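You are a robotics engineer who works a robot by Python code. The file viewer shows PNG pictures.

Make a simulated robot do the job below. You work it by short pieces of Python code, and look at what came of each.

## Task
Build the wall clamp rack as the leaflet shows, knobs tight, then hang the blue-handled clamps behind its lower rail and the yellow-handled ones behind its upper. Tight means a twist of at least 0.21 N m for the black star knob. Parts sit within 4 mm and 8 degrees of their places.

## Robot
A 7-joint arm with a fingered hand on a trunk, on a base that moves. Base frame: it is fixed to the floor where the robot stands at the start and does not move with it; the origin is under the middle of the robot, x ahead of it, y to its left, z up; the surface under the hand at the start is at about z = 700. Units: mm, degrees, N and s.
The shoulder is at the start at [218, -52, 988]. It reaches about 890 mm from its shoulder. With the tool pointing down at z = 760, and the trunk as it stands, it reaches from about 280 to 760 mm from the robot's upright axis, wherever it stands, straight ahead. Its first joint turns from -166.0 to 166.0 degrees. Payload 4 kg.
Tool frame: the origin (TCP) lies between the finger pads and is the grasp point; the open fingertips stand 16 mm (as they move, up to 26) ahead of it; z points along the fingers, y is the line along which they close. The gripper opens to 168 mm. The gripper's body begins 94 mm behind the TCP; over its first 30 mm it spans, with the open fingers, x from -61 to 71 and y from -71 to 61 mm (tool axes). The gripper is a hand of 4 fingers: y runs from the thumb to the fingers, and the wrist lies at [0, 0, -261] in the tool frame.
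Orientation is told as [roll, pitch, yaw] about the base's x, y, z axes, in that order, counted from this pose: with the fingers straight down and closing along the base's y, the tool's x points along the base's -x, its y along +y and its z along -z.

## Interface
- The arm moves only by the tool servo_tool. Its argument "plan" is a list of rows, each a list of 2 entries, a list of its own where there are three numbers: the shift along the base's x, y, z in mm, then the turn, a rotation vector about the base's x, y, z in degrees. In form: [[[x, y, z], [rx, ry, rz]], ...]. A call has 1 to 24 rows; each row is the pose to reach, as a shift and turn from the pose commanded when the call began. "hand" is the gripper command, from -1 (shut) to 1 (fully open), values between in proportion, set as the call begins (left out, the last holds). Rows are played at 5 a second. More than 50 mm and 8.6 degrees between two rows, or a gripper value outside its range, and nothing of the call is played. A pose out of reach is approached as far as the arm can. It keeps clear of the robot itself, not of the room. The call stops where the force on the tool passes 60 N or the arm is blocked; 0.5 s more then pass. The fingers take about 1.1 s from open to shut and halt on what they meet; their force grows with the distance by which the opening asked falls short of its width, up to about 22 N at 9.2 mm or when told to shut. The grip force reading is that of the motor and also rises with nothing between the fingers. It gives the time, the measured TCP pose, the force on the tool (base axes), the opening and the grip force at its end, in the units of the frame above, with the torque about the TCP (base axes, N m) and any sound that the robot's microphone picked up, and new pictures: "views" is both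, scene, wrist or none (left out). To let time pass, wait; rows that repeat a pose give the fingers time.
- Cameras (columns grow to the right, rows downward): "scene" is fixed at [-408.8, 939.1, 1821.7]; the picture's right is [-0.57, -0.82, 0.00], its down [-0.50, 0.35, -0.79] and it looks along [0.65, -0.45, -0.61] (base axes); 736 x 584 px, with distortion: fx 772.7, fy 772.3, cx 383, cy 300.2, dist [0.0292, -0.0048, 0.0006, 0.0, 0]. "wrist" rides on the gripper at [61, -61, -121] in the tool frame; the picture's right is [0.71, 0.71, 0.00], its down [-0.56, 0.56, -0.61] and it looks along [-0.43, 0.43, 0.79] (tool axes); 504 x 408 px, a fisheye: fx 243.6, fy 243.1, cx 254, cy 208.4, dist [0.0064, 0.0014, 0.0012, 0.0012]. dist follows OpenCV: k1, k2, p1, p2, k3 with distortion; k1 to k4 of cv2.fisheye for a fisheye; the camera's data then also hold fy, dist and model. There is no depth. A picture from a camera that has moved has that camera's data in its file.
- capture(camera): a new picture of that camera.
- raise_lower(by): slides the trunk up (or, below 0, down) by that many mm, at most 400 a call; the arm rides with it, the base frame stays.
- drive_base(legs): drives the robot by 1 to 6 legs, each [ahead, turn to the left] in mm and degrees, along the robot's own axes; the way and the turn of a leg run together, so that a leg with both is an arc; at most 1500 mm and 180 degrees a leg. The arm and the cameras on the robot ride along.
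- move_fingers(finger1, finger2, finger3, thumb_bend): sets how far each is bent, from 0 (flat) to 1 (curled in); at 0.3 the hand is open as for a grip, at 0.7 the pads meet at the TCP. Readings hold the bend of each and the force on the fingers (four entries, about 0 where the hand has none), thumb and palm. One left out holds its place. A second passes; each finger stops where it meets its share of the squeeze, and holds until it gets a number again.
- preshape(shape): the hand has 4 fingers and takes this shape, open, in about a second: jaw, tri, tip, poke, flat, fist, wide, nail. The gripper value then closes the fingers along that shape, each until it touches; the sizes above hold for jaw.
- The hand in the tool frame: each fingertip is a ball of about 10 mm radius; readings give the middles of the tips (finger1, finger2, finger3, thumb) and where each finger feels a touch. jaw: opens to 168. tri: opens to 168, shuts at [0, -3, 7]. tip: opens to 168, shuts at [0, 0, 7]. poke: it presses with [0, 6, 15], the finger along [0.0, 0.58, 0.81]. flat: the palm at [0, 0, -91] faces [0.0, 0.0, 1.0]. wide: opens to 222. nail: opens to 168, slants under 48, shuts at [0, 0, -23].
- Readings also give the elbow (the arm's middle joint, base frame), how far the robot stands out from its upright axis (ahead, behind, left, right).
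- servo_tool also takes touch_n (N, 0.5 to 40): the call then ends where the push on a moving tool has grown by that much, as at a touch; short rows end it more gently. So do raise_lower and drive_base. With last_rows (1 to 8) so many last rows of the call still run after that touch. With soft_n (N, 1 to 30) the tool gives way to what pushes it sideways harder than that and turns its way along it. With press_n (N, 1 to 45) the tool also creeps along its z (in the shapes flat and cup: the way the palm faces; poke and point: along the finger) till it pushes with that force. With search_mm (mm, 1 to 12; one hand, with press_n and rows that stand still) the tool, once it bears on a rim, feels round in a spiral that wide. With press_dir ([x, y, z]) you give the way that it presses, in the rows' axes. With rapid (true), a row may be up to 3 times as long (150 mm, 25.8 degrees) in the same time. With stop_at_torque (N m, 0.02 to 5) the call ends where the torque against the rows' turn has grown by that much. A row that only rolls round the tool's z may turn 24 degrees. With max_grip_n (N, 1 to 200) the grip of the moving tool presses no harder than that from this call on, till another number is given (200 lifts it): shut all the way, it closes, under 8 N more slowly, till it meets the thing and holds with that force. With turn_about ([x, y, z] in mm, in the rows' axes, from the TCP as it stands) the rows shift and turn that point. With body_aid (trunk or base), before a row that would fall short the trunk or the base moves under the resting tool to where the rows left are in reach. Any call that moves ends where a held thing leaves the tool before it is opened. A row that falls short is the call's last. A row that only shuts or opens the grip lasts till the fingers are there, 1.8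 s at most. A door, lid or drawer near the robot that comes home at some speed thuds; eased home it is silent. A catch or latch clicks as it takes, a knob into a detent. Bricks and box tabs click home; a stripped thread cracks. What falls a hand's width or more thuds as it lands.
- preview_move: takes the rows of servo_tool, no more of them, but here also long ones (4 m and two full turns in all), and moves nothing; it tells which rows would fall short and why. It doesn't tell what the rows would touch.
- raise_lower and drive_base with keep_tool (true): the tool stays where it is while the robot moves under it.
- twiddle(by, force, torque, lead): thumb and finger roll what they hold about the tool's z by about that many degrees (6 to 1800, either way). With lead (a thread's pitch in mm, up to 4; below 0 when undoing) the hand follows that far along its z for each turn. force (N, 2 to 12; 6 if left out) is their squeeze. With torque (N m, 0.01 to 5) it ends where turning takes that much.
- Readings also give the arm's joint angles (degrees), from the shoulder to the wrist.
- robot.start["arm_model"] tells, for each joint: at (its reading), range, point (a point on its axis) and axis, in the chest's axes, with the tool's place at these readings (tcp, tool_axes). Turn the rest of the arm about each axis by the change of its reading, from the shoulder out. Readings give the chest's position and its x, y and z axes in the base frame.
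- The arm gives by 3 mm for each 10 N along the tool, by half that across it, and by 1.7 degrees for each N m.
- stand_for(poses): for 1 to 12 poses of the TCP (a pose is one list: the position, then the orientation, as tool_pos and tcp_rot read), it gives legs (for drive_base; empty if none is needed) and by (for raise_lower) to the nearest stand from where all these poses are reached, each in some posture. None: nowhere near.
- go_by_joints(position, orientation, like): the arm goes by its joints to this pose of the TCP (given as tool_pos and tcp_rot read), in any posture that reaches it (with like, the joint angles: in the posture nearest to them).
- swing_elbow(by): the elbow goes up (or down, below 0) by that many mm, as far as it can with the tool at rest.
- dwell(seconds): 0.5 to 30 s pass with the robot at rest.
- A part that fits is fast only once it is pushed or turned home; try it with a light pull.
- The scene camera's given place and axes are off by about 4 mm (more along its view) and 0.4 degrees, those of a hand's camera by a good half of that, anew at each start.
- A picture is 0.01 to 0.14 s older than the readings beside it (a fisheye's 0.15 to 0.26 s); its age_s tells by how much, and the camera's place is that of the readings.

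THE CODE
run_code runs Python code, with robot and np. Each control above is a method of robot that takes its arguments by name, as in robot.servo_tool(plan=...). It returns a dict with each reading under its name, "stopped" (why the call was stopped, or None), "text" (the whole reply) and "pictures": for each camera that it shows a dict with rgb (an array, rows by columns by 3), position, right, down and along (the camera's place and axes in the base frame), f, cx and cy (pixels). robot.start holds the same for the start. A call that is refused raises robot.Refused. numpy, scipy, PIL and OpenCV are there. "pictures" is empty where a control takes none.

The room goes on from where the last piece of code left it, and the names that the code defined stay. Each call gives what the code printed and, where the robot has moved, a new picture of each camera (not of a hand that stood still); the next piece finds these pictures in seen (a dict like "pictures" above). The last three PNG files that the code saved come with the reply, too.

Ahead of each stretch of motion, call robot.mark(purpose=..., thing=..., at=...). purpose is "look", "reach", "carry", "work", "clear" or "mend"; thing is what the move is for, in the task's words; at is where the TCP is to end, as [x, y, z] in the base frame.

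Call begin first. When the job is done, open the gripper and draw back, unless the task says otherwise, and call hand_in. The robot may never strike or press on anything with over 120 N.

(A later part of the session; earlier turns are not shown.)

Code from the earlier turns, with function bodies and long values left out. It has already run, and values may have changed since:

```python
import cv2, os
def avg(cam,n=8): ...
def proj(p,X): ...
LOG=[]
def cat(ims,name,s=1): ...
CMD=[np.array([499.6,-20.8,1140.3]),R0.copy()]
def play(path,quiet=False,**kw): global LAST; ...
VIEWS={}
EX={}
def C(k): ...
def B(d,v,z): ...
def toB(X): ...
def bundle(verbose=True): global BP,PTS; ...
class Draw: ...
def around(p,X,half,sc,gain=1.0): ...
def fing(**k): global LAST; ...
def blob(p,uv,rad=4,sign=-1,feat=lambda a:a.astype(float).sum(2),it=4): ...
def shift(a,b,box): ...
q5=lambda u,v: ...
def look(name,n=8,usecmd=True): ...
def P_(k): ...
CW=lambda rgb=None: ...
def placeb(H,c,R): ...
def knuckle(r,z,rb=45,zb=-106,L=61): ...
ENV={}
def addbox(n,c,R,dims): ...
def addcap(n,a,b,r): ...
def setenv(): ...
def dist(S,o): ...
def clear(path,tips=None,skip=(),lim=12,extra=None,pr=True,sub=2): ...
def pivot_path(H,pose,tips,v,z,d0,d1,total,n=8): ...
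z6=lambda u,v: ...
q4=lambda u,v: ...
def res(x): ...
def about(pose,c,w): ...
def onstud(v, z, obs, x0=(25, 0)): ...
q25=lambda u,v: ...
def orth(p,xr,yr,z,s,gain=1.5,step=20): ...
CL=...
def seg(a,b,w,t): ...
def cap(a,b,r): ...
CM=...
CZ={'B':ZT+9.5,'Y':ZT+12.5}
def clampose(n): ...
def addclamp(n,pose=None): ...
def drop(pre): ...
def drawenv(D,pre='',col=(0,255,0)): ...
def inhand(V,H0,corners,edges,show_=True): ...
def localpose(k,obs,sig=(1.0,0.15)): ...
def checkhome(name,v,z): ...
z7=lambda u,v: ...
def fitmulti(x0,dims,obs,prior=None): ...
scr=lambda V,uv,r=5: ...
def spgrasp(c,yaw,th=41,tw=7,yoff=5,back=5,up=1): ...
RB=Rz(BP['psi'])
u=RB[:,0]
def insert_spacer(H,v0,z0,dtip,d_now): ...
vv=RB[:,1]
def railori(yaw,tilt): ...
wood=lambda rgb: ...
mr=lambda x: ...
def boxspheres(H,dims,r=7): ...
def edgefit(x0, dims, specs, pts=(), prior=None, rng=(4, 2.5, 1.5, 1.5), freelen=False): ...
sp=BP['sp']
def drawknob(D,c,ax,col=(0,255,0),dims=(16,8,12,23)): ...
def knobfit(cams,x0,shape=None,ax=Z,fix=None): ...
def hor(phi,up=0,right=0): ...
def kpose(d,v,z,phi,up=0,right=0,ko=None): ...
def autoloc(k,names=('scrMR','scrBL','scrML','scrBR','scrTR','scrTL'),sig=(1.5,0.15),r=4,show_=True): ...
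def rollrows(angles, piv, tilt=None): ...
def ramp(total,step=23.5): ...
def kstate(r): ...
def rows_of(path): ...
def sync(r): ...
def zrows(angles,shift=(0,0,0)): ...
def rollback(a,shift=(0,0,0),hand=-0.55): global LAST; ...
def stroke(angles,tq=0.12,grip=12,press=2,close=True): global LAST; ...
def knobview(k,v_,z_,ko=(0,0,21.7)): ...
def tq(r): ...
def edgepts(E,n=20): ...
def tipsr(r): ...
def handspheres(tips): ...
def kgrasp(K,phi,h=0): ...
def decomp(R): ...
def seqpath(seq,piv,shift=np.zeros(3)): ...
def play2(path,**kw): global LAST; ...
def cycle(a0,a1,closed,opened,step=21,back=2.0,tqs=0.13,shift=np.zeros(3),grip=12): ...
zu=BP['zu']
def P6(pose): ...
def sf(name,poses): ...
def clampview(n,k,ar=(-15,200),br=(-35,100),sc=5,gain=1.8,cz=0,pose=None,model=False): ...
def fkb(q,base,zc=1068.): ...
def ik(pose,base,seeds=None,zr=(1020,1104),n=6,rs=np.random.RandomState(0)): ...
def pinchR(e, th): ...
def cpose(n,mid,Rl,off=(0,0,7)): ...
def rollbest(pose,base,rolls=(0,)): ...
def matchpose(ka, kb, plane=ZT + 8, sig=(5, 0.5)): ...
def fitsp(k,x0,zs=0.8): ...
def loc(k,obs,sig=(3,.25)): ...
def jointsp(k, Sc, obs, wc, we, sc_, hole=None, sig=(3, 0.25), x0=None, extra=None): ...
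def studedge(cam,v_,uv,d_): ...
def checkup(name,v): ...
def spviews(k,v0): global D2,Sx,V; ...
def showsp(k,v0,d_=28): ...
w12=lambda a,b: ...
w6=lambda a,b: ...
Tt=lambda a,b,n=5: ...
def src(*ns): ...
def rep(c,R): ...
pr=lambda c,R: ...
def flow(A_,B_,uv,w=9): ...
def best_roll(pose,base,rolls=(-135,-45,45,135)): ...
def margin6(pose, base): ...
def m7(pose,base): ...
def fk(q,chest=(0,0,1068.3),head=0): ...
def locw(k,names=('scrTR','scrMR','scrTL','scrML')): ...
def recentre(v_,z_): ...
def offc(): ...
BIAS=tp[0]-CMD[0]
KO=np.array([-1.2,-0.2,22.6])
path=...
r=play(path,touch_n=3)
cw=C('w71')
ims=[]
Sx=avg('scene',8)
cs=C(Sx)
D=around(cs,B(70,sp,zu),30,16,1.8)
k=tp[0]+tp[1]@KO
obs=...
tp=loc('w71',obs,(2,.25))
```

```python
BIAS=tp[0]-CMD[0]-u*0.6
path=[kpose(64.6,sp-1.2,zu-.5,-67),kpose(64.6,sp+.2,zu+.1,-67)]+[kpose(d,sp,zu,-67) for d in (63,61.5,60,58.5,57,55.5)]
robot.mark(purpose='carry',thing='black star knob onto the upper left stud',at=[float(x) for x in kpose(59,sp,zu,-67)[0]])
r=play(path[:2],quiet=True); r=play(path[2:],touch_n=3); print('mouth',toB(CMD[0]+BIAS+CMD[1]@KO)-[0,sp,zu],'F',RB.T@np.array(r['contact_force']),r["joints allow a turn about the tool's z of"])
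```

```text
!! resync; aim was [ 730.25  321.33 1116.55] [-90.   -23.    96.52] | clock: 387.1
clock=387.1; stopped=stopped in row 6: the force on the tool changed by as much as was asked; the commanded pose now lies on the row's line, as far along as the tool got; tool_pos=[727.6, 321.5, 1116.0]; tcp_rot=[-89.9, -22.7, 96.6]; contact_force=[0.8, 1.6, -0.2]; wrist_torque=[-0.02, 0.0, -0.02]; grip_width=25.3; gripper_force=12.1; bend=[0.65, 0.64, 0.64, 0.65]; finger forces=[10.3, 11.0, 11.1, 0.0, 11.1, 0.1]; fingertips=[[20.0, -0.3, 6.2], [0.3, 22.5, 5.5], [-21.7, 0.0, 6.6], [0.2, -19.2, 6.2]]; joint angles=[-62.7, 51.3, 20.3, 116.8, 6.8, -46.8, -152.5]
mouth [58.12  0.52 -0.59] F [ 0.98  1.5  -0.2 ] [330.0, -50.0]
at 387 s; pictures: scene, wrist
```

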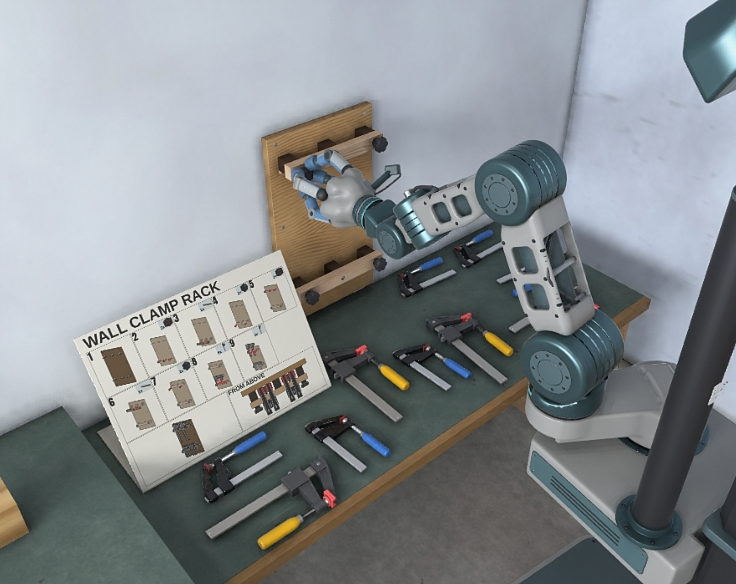

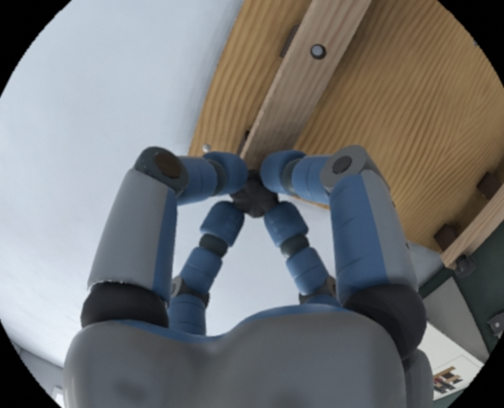

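```python
piv=np.array([-0.9,-0.1,6.5]); ph=decomp(CMD[1])[0]
pth=seqpath([(ph+a,0,0) for a in ramp(295,21)],piv,vv*0.5); o=clear(pth,tips=tipsr(30),lim=40)
robot.mark(purpose='work',thing='screw the black star knob on, upper left',at=[float(x) for x in CMD[0]])
if o.get('leaf',(99,))[0]>15:
    r=play2(pth,press_n=2.5,stop_at_torque=0.13); print(r['grip_width'],r["joints allow a turn about the tool's z of"])
    if not r['stopped']:
        F=np.array(r['contact_force']); lat=(F-u*(F@u))*0.3
        P0=(CMD[0].copy(),CMD[1].copy())
        r=play2([(P0[0]+lat*.7-u*1.3,P0[1]),(P0[0]+lat-u*2.8,P0[1]),(P0[0]+lat-u*2.8,P0[1])]); print(r['grip_width'])
```

```text
clear {'studUL': (17.4, 'f3t', np.float64(7.5)), 'SU3': (33.9, 'f3t', np.float64(9.5)), 'RU': (13.0, 'f2t', np.float64(13.5))}
390.8 None F [-1.79  1.92 -2.8 ] tq 0.01 tcp [  81.15   96.92 1117.  ] fk [  80.54   98.82 1117.25] [-132.3    0.     0. ] [-78.5, 71.8, 27.3, 105.2, 0.0, -42.4, 138.2] [9.9, 11.1, 12.0, 0.0, 10.0, 0.0] None
25.8 [30.0, -340.0]
391.9 None F [ 3.26  2.95 -0.9 ] tq 0.0 tcp [  81.65   96.98 1116.8 ] fk [  81.06   99.26 1117.56] [-132.3    0.     0. ] [-78.6, 71.8, 27.2, 105.4, 0.2, -42.6, 138.0] [9.0, 10.0, 10.7, 0.0, 10.1, 0.1] None
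25.6
at 392 s; pictures: scene, wrist
```

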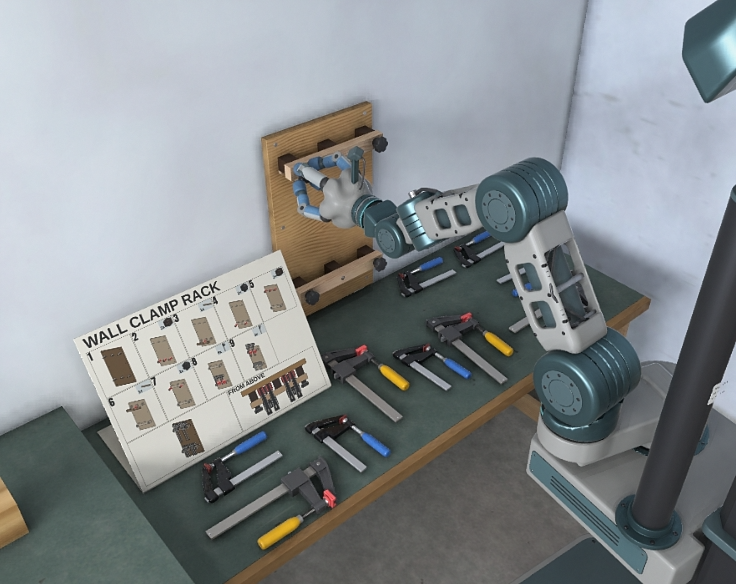

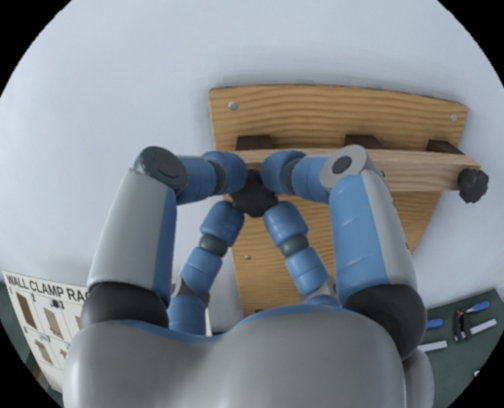

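```python
piv=np.array([0,0,6.5]); tot=295
for i in range(4):
    sh=recentre(97.6,1116.3)+(u*1.0 if i==0 else -u*0.4)
    r=cycle(228,-68,(0,0),(0,0),shift=sh); tot+=296; print(tot,r['grip_width'],RB.T@offc())
    if r['stopped'] or abs(RB.T@np.array(r['contact_force'])).max()>7: break
```

```text
395.4 None F [-0.94 -0.3   0.1 ] tq 0.009 tcp [  82.15   97.04 1116.1 ] fk [  82.04   99.2  1116.96] [-68.   0.   0.] [-51.1, 32.4, 16.9, 122.6, 18.5, -48.0, -144.0] [0.1, 0.1, 0.0, 0.0, 0.1, 0.1] None
allow 330.0 turn 295.0
400.6 None F [-2.69  0.21  0.1 ] tq 0.012 tcp [  80.02   98.91 1113.7 ] fk [  79.67  100.81 1116.72] [-133.    0.    0.] [-75.9, 68.1, 26.4, 107.0, 1.7, -43.5, 138.4] [10.2, 12.5, 10.6, 0.0, 9.3, 0.1] None
591 28.7 [-0.   -0.79 -0.7 ]
404.1 None F [-0.01 -0.1   0.  ] tq -0.021 tcp [  80.4    96.43 1118.9 ] fk [  79.98   98.94 1119.6 ] [-68.   0.   0.] [-43.4, 19.6, 15.7, 124.6, 26.1, -47.3, -138.3] [0.1, 0.0, 0.0, 0.0, 0.0, 0.0] None
allow 330.0 turn 295.0
409.4 None F [-0.9   5.34 -3.8 ] tq -0.006 tcp [  78.26  100.22 1117.  ] fk [  77.5    99.75 1119.63] [-133.    0.    0.] [-73.1, 64.6, 25.0, 108.7, 2.6, -43.7, 139.0] [10.3, 13.2, 13.0, 0.0, 8.5, 0.0] None
887 24.6 [-0.   -3.01 -3.08]
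412.9 None F [ 0.14  0.39 -1.1 ] tq 0.003 tcp [  78.41   94.5  1118.9 ] fk [  78.09   95.41 1118.63] [-68.   0.   0.] [-36.3, 7.8, 15.9, 125.8, 33.3, -46.8, -132.8] [0.1, 0.0, 0.0, 0.1, 0.0, 0.0] None
allow 330.0 turn 295.0
418.4 None F [-0.99  3.64 -0.6 ] tq 0.021 tcp [  75.68   98.11 1118.8 ] fk [  76.44   98.99 1119.14] [-133.    0.    0.] [-69.8, 60.9, 23.9, 110.5, 3.0, -44.5, 139.6] [11.6, 10.5, 13.3, 0.1, 8.1, 0.1] None
1183 25.1 [-0.   -1.85 -3.81]
421.8 None F [-0.03 -0.3   0.5 ] tq 0.031 tcp [  75.96   94.82 1116.1 ] fk [  76.71   96.19 1115.41] [-68.   0.   0.] [-30.9, -1.7, 16.7, 125.9, 38.9, -45.3, -128.2] [0.1, 0.1, 0.1, 0.1, 0.0, 0.0] None
allow 330.0 turn 295.0
427.2 None F [-2.76  3.13  0.9 ] tq 0.064 tcp [  74.1    96.12 1117.3 ] fk [  74.18   97.19 1117.58] [-133.    0.    0.] [-66.8, 57.4, 23.4, 111.9, 3.6, -45.6, 139.9] [10.8, 11.1, 10.9, 0.0, 12.4, 0.1] None
1479 26.2 [-0.    1.67 -2.1 ]
at 427 s; pictures: scene, wrist
```

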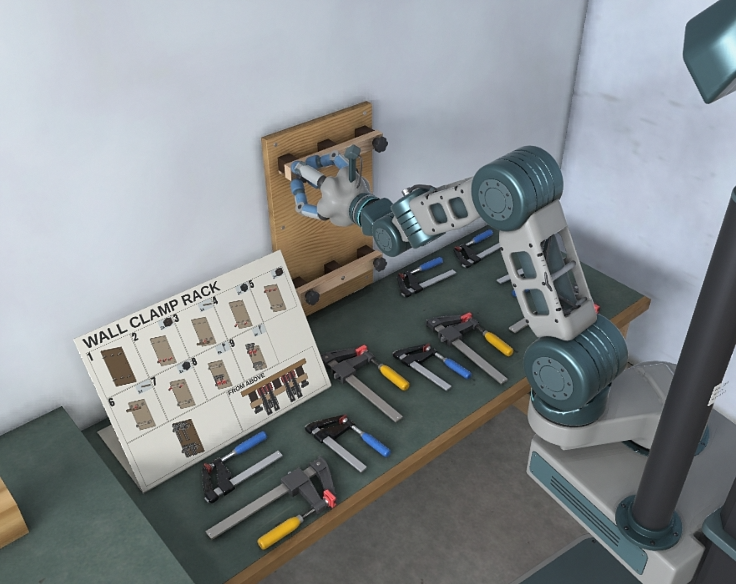

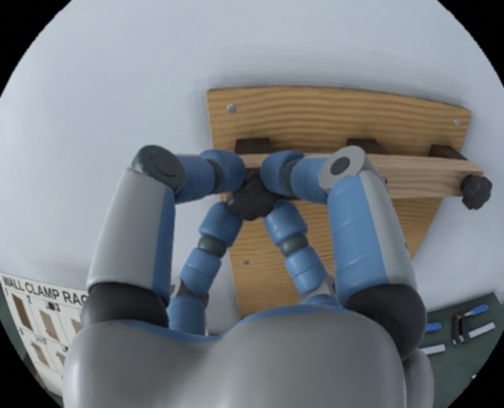

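```python
r=cycle(228,78,(0,0),(0,0),step=9,shift=recentre(97.8,1115.8)-u*1.2); print(r['grip_width'],r['stopped'])
```

```text
429.4 None F [-0.13  0.62  0.  ] tq -0.0 tcp [  74.9    97.01 1115.3 ] fk [  74.28   99.33 1115.81] [78.  0.  0.] [-47.5, 27.0, 17.7, 122.1, 21.1, -47.8, 3.8] [0.0, 0.0, 0.0, 0.0, 0.1, 0.0] None
allow 180.0 turn 145.0
433.2 stopped in row 8: the torque grew by the amount asked; the commanded pose is now the measured one F [-0.47  0.26  0.2 ] tq 0.042 tcp [  73.52   97.66 1113.5 ] fk [  72.76  100.45 1115.71] [125.1   0.1   0. ] [-53.5, 37.1, 19.2, 119.3, 14.4, -47.6, 46.0] [11.3, 11.1, 11.2, 0.0, 10.9, 0.0] None
25.5 stopped in row 8: the torque grew by the amount asked; the commanded pose is now the measured one
at 433 s; pictures: scene, wrist
```

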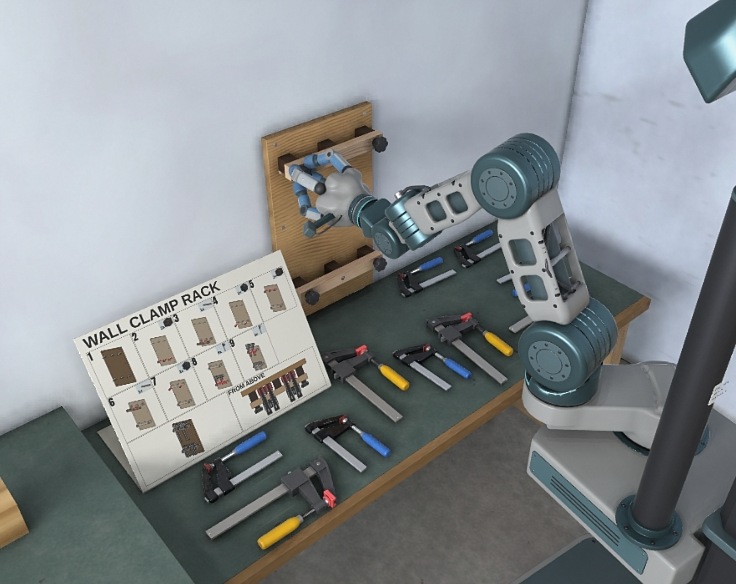

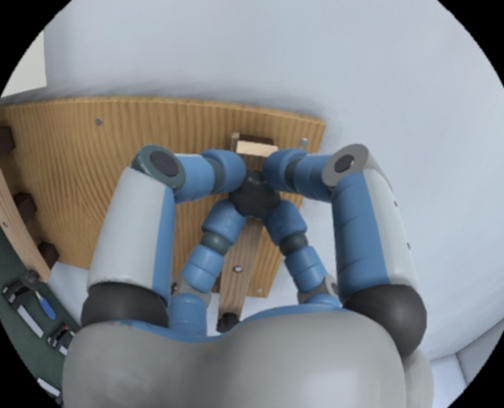

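```python
ph=decomp(CMD[1])[0]
r=play2(seqpath([(ph+a,0,0) for a in (3.5,7,9.5,9.5)],piv)); print(r['grip_width'],r['wrist_torque'])
```

```text
434.2 None F [-1.27  1.25 -0.4 ] tq 0.263 tcp [  73.42   97.65 1113.6 ] fk [  72.79  100.66 1115.65] [134.6   0.    0. ] [-54.7, 39.0, 19.6, 118.7, 13.3, -47.6, 54.5] [11.5, 11.1, 11.1, 0.1, 11.2, 0.1] None
25.5 [-0.26, -0.04, 0.0]
at 434 s; pictures: scene, wrist
```

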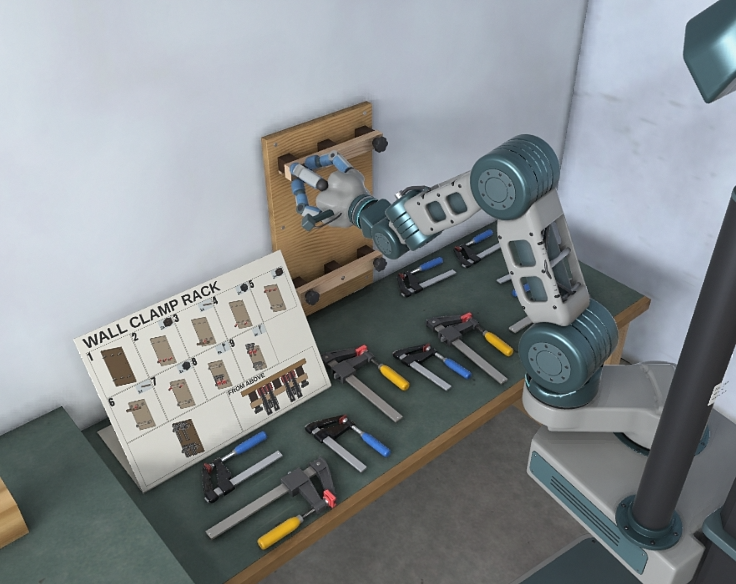

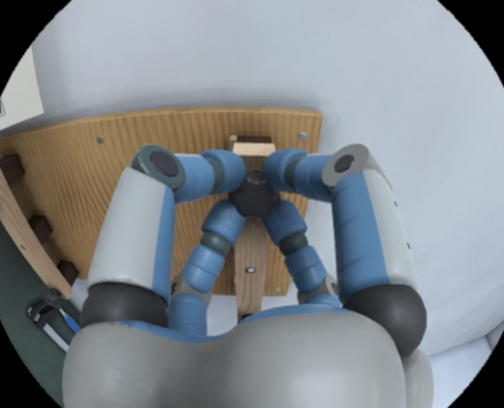

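```python
ph=decomp(CMD[1])[0]
r=play2(seqpath([(ph+a,0,0) for a in (3.5,3.5)],piv)); print(r['grip_width'],r['wrist_torque'],r.get('sound'))
print(CM['B']); print(CM['Y']); print(CZ); print(CL); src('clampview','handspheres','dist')
```

```text
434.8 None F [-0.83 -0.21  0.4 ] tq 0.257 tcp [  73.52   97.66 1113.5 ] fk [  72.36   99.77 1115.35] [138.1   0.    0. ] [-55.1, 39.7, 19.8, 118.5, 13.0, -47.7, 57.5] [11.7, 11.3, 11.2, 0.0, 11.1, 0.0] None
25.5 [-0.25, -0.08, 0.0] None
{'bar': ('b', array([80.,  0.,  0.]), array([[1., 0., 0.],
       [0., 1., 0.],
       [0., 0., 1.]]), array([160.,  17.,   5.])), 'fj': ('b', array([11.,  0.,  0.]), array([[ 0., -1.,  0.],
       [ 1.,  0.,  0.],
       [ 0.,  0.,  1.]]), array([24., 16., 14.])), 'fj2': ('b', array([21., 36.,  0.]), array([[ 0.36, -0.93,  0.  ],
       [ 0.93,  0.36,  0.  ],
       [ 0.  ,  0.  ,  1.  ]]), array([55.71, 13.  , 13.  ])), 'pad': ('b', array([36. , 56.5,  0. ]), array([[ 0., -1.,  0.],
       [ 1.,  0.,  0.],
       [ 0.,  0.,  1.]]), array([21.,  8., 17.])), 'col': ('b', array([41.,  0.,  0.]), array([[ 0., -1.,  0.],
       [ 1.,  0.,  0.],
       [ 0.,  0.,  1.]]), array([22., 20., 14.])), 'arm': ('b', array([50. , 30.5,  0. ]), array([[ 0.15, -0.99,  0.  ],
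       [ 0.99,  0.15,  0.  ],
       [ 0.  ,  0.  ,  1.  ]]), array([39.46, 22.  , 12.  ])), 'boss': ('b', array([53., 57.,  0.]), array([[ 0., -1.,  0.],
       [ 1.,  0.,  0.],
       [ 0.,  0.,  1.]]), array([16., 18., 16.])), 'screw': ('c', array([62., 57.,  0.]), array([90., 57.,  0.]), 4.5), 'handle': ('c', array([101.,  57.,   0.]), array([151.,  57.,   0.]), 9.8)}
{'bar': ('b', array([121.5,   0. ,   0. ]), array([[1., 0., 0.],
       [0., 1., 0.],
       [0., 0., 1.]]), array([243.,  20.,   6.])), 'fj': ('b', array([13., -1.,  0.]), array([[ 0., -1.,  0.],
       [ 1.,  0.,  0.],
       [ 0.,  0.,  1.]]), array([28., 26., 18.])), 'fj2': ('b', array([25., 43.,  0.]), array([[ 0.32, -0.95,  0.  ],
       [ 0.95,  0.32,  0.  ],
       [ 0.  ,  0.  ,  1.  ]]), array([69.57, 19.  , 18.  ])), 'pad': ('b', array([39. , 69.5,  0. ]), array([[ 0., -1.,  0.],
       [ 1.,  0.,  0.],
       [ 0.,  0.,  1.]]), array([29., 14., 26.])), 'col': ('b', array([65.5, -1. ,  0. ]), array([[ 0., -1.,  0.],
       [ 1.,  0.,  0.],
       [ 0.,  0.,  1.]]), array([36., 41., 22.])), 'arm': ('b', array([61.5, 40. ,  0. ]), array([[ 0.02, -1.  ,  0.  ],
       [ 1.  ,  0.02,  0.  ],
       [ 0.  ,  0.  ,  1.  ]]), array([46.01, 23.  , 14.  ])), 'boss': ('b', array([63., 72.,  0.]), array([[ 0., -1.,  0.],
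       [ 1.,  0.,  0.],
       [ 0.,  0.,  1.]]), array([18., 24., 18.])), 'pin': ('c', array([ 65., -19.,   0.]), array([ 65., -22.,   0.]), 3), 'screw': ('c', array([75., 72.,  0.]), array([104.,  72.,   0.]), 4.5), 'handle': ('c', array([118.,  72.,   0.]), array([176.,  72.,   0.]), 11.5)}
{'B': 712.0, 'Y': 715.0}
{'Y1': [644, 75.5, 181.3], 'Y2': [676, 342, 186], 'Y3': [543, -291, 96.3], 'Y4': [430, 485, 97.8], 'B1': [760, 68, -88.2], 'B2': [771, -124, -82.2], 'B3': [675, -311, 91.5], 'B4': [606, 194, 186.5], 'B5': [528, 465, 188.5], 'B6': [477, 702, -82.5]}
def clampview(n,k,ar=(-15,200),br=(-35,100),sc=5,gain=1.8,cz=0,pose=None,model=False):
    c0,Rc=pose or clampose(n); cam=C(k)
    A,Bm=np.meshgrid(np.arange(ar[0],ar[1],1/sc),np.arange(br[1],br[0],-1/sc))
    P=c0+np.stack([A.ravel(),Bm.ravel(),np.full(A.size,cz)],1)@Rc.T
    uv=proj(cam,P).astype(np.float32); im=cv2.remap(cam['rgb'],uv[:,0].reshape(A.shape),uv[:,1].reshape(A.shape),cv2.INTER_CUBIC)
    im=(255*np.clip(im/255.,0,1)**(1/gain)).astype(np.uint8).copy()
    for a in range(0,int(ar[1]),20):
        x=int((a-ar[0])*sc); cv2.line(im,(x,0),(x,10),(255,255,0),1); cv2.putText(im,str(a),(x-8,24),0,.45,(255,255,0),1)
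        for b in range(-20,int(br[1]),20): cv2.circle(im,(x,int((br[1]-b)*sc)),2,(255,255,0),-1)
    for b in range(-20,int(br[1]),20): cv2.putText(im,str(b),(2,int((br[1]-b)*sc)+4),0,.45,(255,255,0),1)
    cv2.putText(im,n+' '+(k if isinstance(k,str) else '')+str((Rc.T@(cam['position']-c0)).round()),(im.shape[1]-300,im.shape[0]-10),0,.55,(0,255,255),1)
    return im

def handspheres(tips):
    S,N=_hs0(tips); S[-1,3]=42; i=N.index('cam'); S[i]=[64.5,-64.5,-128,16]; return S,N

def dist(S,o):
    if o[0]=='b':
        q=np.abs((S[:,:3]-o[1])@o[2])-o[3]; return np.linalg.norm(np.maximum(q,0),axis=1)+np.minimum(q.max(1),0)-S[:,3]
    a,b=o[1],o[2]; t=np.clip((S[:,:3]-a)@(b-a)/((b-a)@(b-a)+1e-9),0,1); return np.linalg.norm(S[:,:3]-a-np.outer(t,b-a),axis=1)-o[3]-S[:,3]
at 435 s; pictures: scene, wrist
```

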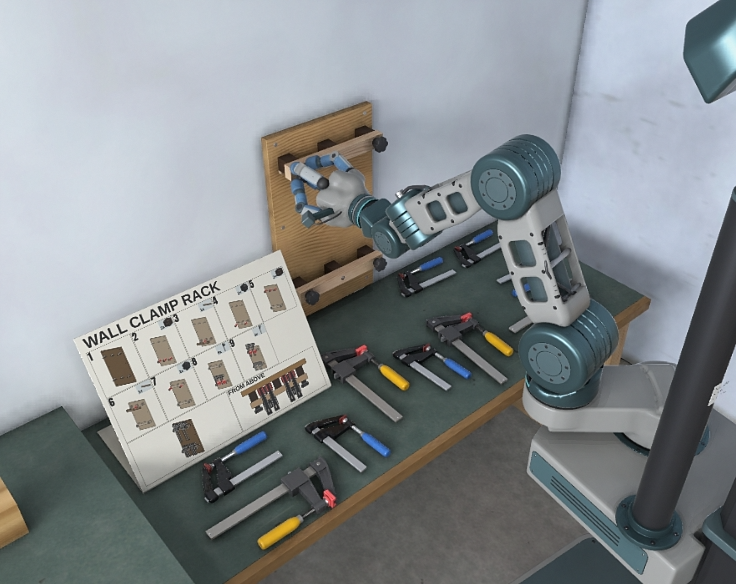

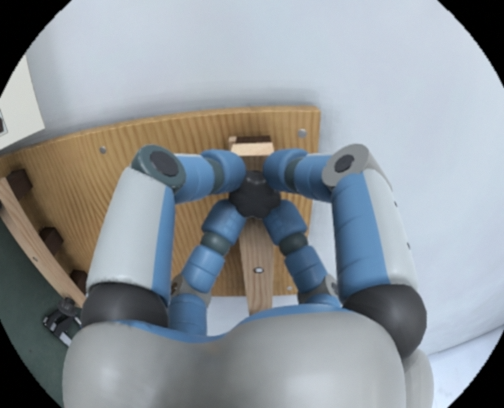

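```python
ph=decomp(CMD[1])[0]
r=play2(seqpath([(ph+a,0,0) for a in (4.5,4.5)],piv)); print(r['grip_width'],r['wrist_torque'],r.get('sound'))
```

```text
435.4 None F [-1.81  0.01  0.5 ] tq 0.266 tcp [  73.41   97.75 1113.6 ] fk [  72.82   99.65 1115.33] [142.6   0.    0. ] [-55.7, 40.6, 19.8, 118.2, 12.5, -47.2, 61.6] [11.7, 11.3, 11.4, 0.0, 11.3, 0.0] None
25.6 [-0.26, -0.07, 0.02] None
at 435 s; pictures: scene, wrist
```

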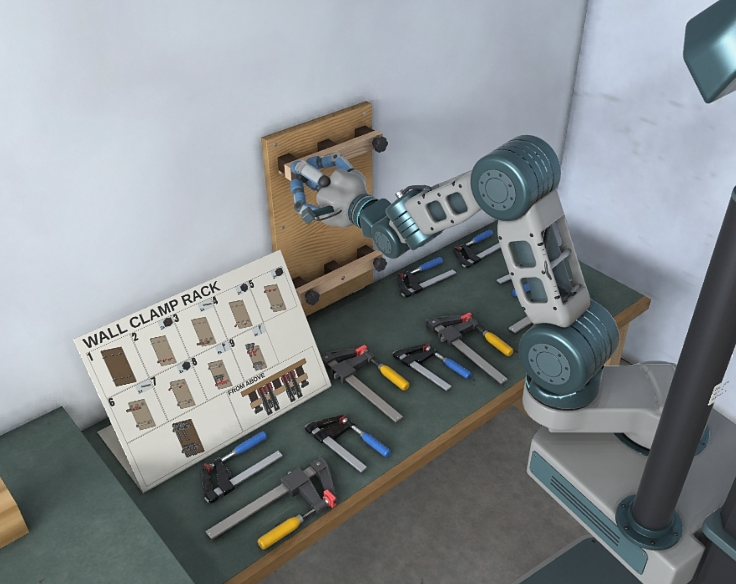

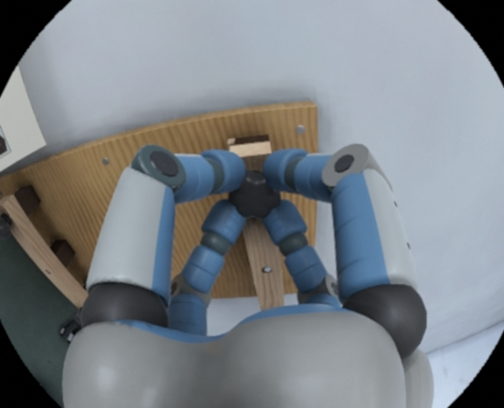

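```python
pa=avg('wrist',8); ph=decomp(CMD[1])[0]
r=play2(seqpath([(ph+a,0,0) for a in (0.5,3,6,9,9)],piv),hand=-1,max_grip_n=17,stop_at_torque=0.2); print(r['grip_width'],r['wrist_torque'],r.get('sound'))
pb=avg('wrist',8)
cat([Draw(CW(p_['rgb']),(215,155,300,235),10,2.6).im for p_ in (pa,pb)],'a.png')
```

```text
436.9 None F [-0.55 -0.44 -0.9 ] tq 0.362 tcp [  73.3    97.84 1113.6 ] fk [  72.67   99.99 1115.49] [151.6   0.    0. ] [-57.1, 42.5, 20.3, 117.5, 11.9, -47.2, 70.1] [14.9, 15.6, 15.3, 0.0, 15.1, 0.0] None
25.9 [-0.36, -0.04, -0.02] None
at 437 s; pictures: scene, wrist, a.png
```

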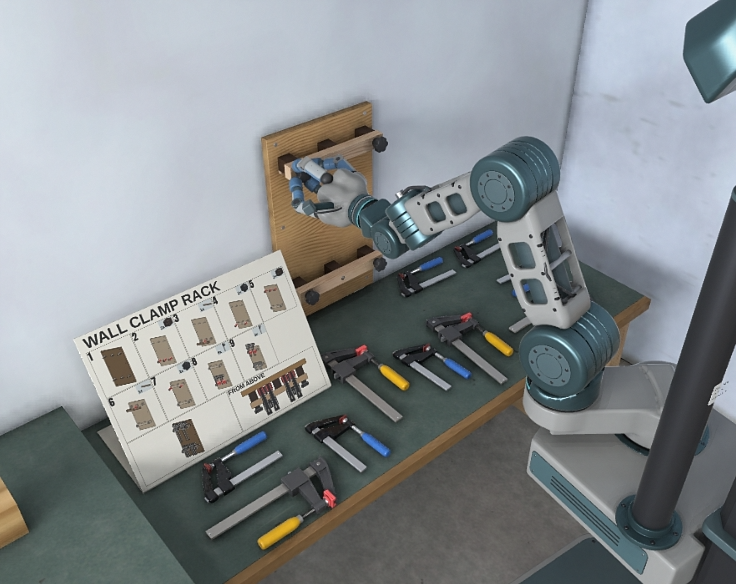

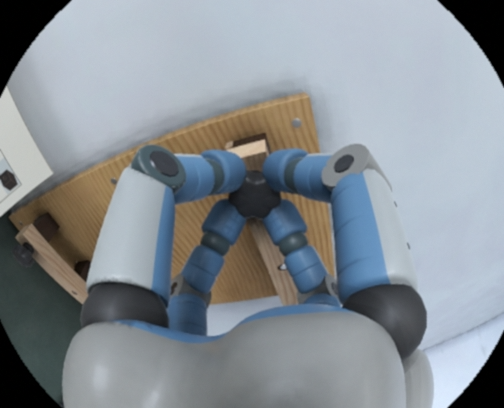

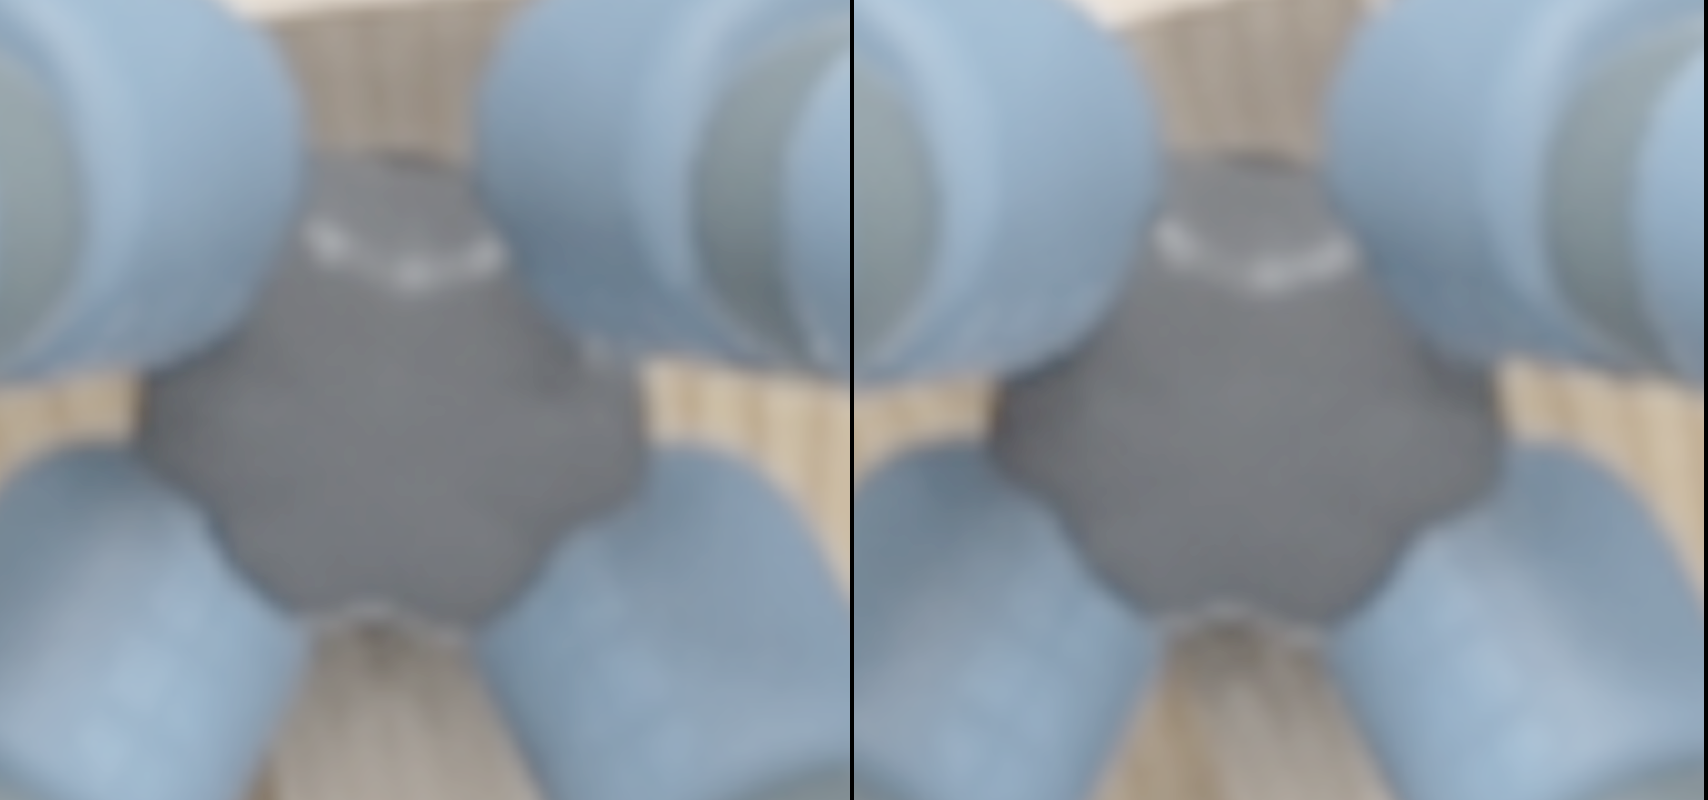

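```python
addcap('NUL',B(66,sp,zu),B(67,sp,zu),16)
last=None
for r_ in LOG:
    if isinstance(r_,dict) and 'bend' in r_:
        b=r_['bend']
        if max(b)-min(b)>0.08 and (last is None or np.abs(np.array(b)-last).max()>0.015): print(r_['clock'],b,r_['fingertips'],r_['finger forces'],r_['gripper_force']); last=np.array(b)
for n in CL:
    c0,Rc=clampose(n); mid=c0+Rc@np.array([70,30,0]); o=[]
    for k in VIEWS:
        try: cam=C(k)
        except Exception as e: continue
        uv=proj(cam,mid)[0]; dd=mid-cam['position']
        if 30<uv[0]<474 and 20<uv[1]<150: o.append((round(float(np.linalg.norm(dd))),k))
    print(n,sorted(o)[:6])
```

```text
4.2 [0.8, 0.57, 0.61, 0.5] [[4.8, 0.0, -24.6], [0.1, 39.2, 0.3], [-35.6, -0.5, -12.1], [-0.3, -51.1, 6.7]] [0.0, 0.0, 0.0, 0.1, 0.1, 0.1] 0.1
6.6 [1.0, 0.5, 0.45, 0.5] [[-22.7, -0.5, -52.3], [-0.3, 52.3, 7.4], [-61.7, -0.4, 3.9], [-0.3, -51.1, 6.7]] [0.0, 0.1, 0.1, 0.0, 0.0, 0.1] 0.1
7.6 [1.0, 0.57, 0.55, 0.57] [[-22.7, -0.5, -52.3], [-0.2, 36.4, 7.4], [-42.4, 0.5, 6.9], [0.0, -37.4, 6.8]] [0.0, 0.0, 0.0, 0.1, 0.1, 0.0] 0.0
11.1 [1.0, 0.6, 0.55, 0.65] [[-22.7, -0.5, -52.3], [0.5, 29.3, 8.3], [-41.4, -0.5, 6.9], [-0.1, -25.4, 10.4]] [0.0, 0.1, 0.0, 0.0, 0.0, 0.1] 0.0
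14.3 [1.0, 0.57, 0.55, 0.7] [[-22.7, -0.5, -52.3], [-0.2, 34.3, 11.8], [-41.4, -0.5, 6.9], [0.3, -7.8, 5.8]] [0.1, 6.0, 0.0, 0.1, 6.0, 0.1] 5.4
20.5 [1.0, 0.59, 0.55, 0.7] [[-22.7, -0.5, -52.3], [0.7, 28.6, 10.9], [-41.4, -0.5, 6.9], [0.7, -11.2, 7.1]] [0.0, 3.7, 0.0, 0.1, 2.2, 0.1] 3.1
27.7 [1.0, 0.57, 0.55, 0.64] [[-22.7, -0.5, -52.3], [0.4, 34.8, 11.8], [-41.4, -0.5, 6.9], [-0.3, -21.1, 5.9]] [0.0, 0.0, 0.0, 0.0, 6.0, 0.0] 3.4
29.4 [1.0, 0.54, 0.55, 0.64] [[-22.7, -0.5, -52.3], [0.5, 42.4, 8.1], [-41.4, -0.5, 6.9], [0.0, -19.7, 5.5]] [0.0, 0.0, 0.1, 0.1, 0.0, 0.0] 0.0
30.7 [1.0, 0.61, 0.65, 0.6] [[-22.7, -0.5, -52.3], [0.4, 29.0, 7.5], [-22.6, -0.5, 2.1], [0.0, -28.7, 6.6]] [0.0, 0.0, 0.0, 0.1, 0.0, 0.1] 0.0
33.0 [1.0, 0.61, 0.85, 0.6] [[-23.1, 0.0, -52.8], [-0.6, 29.0, 6.3], [10.0, 0.6, -23.0], [0.0, -28.7, 6.6]] [0.1, 0.0, 0.0, 0.1, 0.1, 0.0] 0.0
34.1 [1.0, 0.61, 0.87, 0.6] [[-22.4, -0.1, -55.4], [-0.6, 29.0, 6.3], [14.5, 0.5, -27.0], [0.0, -28.7, 6.6]] [0.1, 0.1, 0.0, 0.0, 0.0, 0.0] 0.1
35.4 [1.0, 0.63, 0.87, 0.66] [[-22.4, -0.1, -55.4], [-0.3, 24.4, 8.2], [14.1, 0.5, -28.5], [-0.4, -20.2, 7.0]] [0.0, 1.9, 0.1, 0.0, 2.2, 0.1] 2.2
41.9 [1.0, 0.61, 0.88, 0.65] [[-23.2, 0.3, -56.6], [0.1, 24.8, 11.2], [14.9, 0.1, -29.5], [0.2, -19.9, 6.5]] [0.0, 1.8, 0.0, 0.0, 0.7, 0.1] 1.1
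43.2 [1.0, 0.61, 0.88, 0.63] [[-23.2, 0.3, -56.6], [0.0, 28.6, 6.9], [14.9, 0.1, -29.5], [0.2, -24.7, 6.2]] [0.1, 0.0, 0.1, 0.1, 0.1, 0.0] 0.1
45.5 [1.0, 0.61, 0.88, 0.66] [[-23.2, 0.3, -56.6], [0.1, 26.5, 11.4], [14.9, 0.1, -29.5], [-0.4, -16.3, 6.0]] [0.0, 3.1, 0.0, 0.0, 4.7, 0.0] 4.5
52.1 [1.0, 0.57, 0.88, 0.62] [[-23.2, 0.3, -56.6], [0.6, 35.9, 9.2], [14.9, 0.1, -29.5], [-0.3, -23.1, 6.1]] [0.0, 0.0, 0.0, 0.0, 0.0, 0.1] 0.0
54.8 [1.0, 0.59, 0.88, 0.62] [[-23.2, 0.3, -56.6], [0.1, 32.6, 6.7], [14.9, 0.1, -29.5], [-0.3, -23.1, 6.1]] [0.1, 0.0, 0.0, 0.0, 0.1, 0.0] 0.2
57.2 [1.0, 0.61, 0.88, 0.65] [[-23.2, 0.3, -56.6], [0.1, 25.6, 10.1], [14.9, 0.1, -29.5], [-0.2, -18.4, 6.0]] [0.0, 2.7, 0.0, 0.0, 2.8, 0.1] 3.0
66.9 [1.0, 0.59, 0.88, 0.63] [[-23.2, 0.3, -56.6], [0.3, 32.3, 8.6], [14.9, 0.1, -29.5], [-0.2, -23.9, 7.1]] [0.0, 0.1, 0.0, 0.0, 0.0, 0.0] 0.1
182.2 [0.61, 0.71, 0.62, 0.63] [[28.0, 0.6, 9.3], [-0.5, 10.7, 0.6], [-25.0, 0.3, 7.7], [0.1, -26.4, 7.6]] [18.7, 2.9, 20.9, 0.0, 16.5, 0.1] 11.9
218.1 [0.73, 0.59, 0.61, 0.61] [[7.7, -0.3, -2.6], [-0.5, 32.4, 5.5], [-28.0, -0.4, 7.4], [-0.5, -27.5, 7.6]] [0.0, 0.0, 0.0, 0.1, 0.0, 0.2] 0.1
233.4 [1.0, 0.59, 0.73, 0.62] [[-23.3, 0.5, -52.5], [-0.5, 32.4, 5.5], [-8.4, -0.6, -2.5], [0.2, -27.5, 7.8]] [0.0, 0.1, 0.0, 0.0, 0.0, 0.0] 0.1
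235.9 [1.0, 0.59, 0.87, 0.62] [[-22.8, 0.6, -55.3], [-0.5, 32.4, 5.5], [16.4, -0.2, -25.6], [-0.3, -26.5, 7.6]] [0.0, 0.0, 0.0, 0.1, 0.1, 0.0] 0.2
238.5 [1.0, 0.61, 0.87, 0.66] [[-22.8, 0.6, -55.3], [0.7, 26.4, 8.8], [16.4, -0.2, -25.6], [-0.3, -19.3, 7.4]] [0.0, 1.2, 0.0, 0.0, 1.0, 0.1] 0.9
248.3 [1.0, 0.57, 0.88, 0.63] [[-22.8, 0.6, -55.3], [-0.3, 35.7, 8.5], [15.8, -0.5, -26.8], [0.3, -23.7, 5.8]] [0.0, 0.0, 0.1, 0.0, 0.0, 0.0] 0.1
252.1 [1.0, 0.59, 0.88, 0.63] [[-22.8, 0.6, -55.3], [-0.1, 32.1, 7.0], [15.8, -0.5, -26.8], [0.3, -23.7, 5.8]] [0.1, 0.0, 0.0, 0.1, 0.0, 0.0] 0.0
254.5 [1.0, 0.6, 0.88, 0.67] [[-22.8, 0.6, -55.3], [0.1, 29.1, 9.5], [15.8, -0.5, -26.8], [-0.8, -15.0, 5.7]] [0.0, 2.0, 0.0, 0.0, 2.0, 0.1] 1.6
264.1 [1.0, 0.56, 0.88, 0.63] [[-22.8, 0.6, -55.3], [0.4, 38.1, 9.2], [15.8, -0.5, -26.8], [-0.4, -23.9, 7.1]] [0.0, 0.0, 0.0, 0.0, 0.0, 0.0] 0.0
269.1 [1.0, 0.58, 0.88, 0.63] [[-22.8, 0.6, -55.3], [0.2, 35.4, 6.8], [15.8, -0.5, -26.8], [-0.4, -23.9, 7.1]] [0.0, 0.0, 0.0, 0.0, 0.0, 0.0] 0.0
271.7 [1.0, 0.61, 0.88, 0.66] [[-22.8, 0.6, -55.3], [0.3, 26.4, 9.7], [15.8, -0.5, -26.8], [0.1, -18.0, 7.2]] [0.0, 0.8, 0.0, 0.0, 0.5, 0.0] 0.3
282.7 [1.0, 0.57, 0.88, 0.63] [[-22.8, 0.6, -55.3], [-0.1, 36.2, 10.4], [15.8, -0.5, -26.8], [-0.3, -24.3, 6.4]] [0.0, 0.1, 0.0, 0.1, 0.1, 0.0] 0.0
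283.9 [1.0, 0.59, 0.88, 0.63] [[-22.8, 0.6, -55.3], [-0.2, 32.9, 7.0], [15.8, -0.5, -26.8], [-0.3, -24.3, 6.4]] [0.0, 0.0, 0.0, 0.0, 0.0, 0.0] 0.1
Y1 [(160, 'w2'), (183, 'w30'), (218, 'w29'), (253, 'w1'), (317, 'w23'), (576, 'w0')]
Y2 [(180, 'w21'), (254, 'w5'), (254, 'w5b'), (334, 'w23'), (527, 'w49'), (580, 'w63')]
Y3 [(202, 'w12'), (258, 'w64'), (568, 'w0')]
Y4 []
B1 [(214, 'w33'), (219, 'w32'), (220, 'w31'), (228, 'w34'), (298, 'w28'), (303, 'w46')]
B2 [(243, 'w19'), (280, 'w3'), (280, 'w3b'), (301, 'w2'), (394, 'w1'), (394, 'w46')]
B3 [(79, 'w48'), (123, 'w47'), (294, 'w12'), (310, 'w11'), (354, 'w46'), (358, 'w45')]
B4 [(274, 'w23'), (312, 'w1'), (607, 'w0')]
B5 [(352, 'w23')]
B6 [(129, 'w54'), (711, 'w59'), (732, 'w63')]
at 437 s; pictures: none, as the robot has not moved
```

```python
robot.mark(purpose='clear',thing='black star knob, upper left',at=[float(x) for x in CMD[0]-u*60])
r=fing(finger1=0.58,finger3=0.58); print(r['text'])
```

```text
clock=437.9; stopped=None; contact_force=[1.1, 0.0, 0.4]; grip_width=22.1; bend=[0.6, 0.64, 0.6, 0.64]; finger forces=[0.0, 15.6, 0.0, 0.1, 14.7, 0.1]; fingertips=[[31.0, -0.6, 4.9], [0.5, 20.5, 6.2], [-31.1, -0.2, 5.5], [-0.4, -20.2, 6.4]]
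clock: 437.9
tool_pos: [735.8, 324.4, 1113.7]
tcp_rot: [90.0, 61.6, -83.5]
contact_force: [1.1, 0.0, 0.4]
mean force: [-0.37, -0.56, 0.29]
wrist_torque: [-0.22, -0.01, 0.01]
grip_width: 22.1
gripper_force: 14.9
shape: fingers
bend: [0.6, 0.64, 0.6, 0.64]
finger forces: [0.0, 15.6, 0.0, 0.1, 14.7, 0.1]
fingertips: [[31.0, -0.6, 4.9], [0.5, 20.5, 6.2], [-31.1, -0.2, 5.5], [-0.4, -20.2, 6.4]]
touch: [-, [0.1, 15.4, 6.1], -, [0.7, -13.8, 5.3]]
joint angles: [-57.1, 42.5, 20.3, 117.5, 11.8, -47.1, 70.3]
elbow: [262.5, 256.0, 1304.0]
trunk travel left (down, up): [-552.0, 38.0]
robot x, y, heading: [-7.4, 81.6, -0.0]
stands out: [767.0, 260.0, 335.0, 267.0]
chest position: [-8.5, 85.9, 1068.6]
chest axes: [[1.0, -0.0014, 0.0], [0.0014, 1.0, -0.0001], [0.0, 0.0001, 1.0]]
at 438 s; pictures: scene, wrist
```

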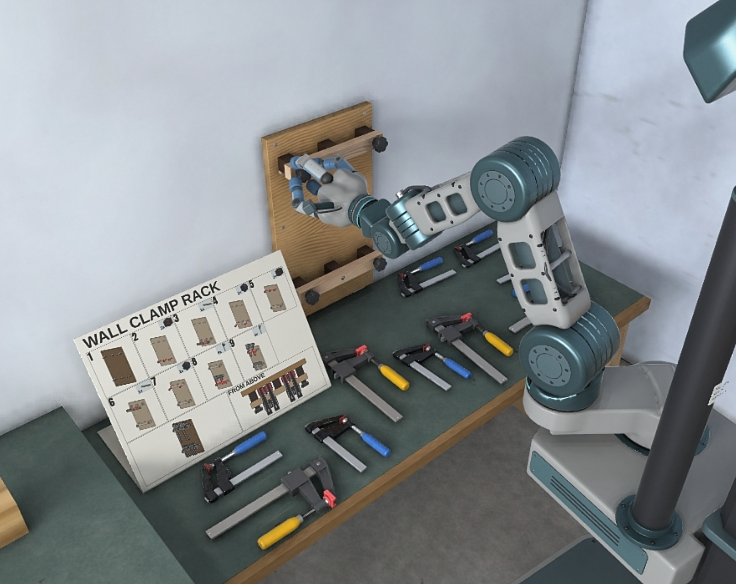

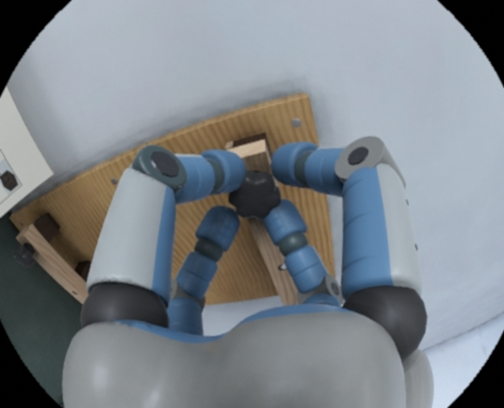

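```python
r=fing(finger2=0.8,thumb_bend=0.8); print(r['gripper_force'],r['wrist_torque'],r['touch'])
```

```text
clock=438.9; stopped=None; contact_force=[-4.9, 0.9, -0.3]; grip_width=24.8; bend=[0.58, 0.63, 0.58, 0.68]; finger forces=[0.1, 6.5, 0.1, 0.1, 7.7, 0.1]; fingertips=[[35.1, -0.5, 6.1], [0.6, 24.7, 9.1], [-35.4, -0.1, 5.9], [0.3, -19.1, 10.4]]
7.8 [-0.1, 0.01, 0.08] [None, [-1.2, 16.4, 9.5], None, [0.8, -11.9, 9.8]]
at 439 s; pictures: scene, wrist
```

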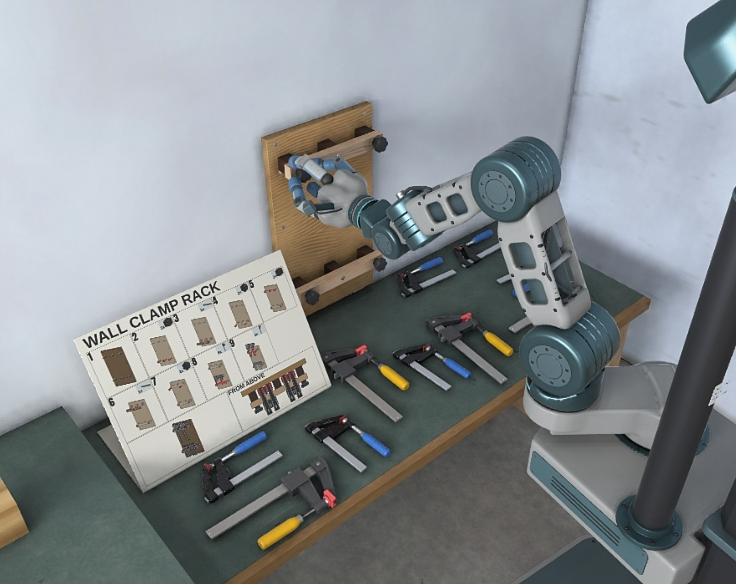

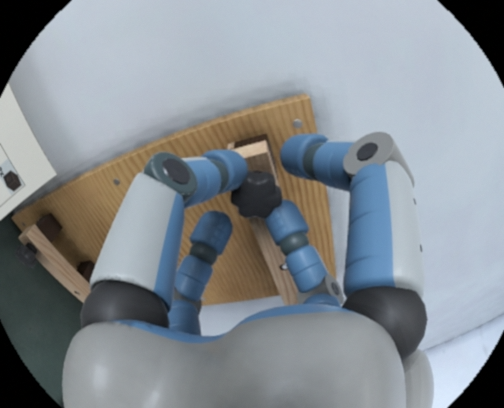

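```python
ims=[clampview('B1',k,ar=(-15,180),br=(-25,80),sc=4.5,cz=0) for k in ('w33','w31','w28','w46')]
cv2.imwrite('a.png',np.vstack([np.hstack(ims[:2]),np.hstack(ims[2:])])[...,::-1])
ims=[clampview(n,k,ar=(-15,180),br=(-25,80),sc=4.5,cz=0) for n,k in (('B3','w47'),('B3','w48'),('B6','w54'),('B2','w64'))]
cv2.imwrite('b.png',np.vstack([np.hstack(ims[:2]),np.hstack(ims[2:])])[...,::-1])
print(ENV['leaf'])
```

```text
('b', array([648.06, 582.25, 836.71]), array([[ 0.5 , -0.11, -0.86],
       [ 0.06,  0.99, -0.1 ],
       [ 0.86,  0.  ,  0.5 ]]), array([150.31, 209.  ,   1.5 ]))
at 439 s; pictures: a.png, b.png
```

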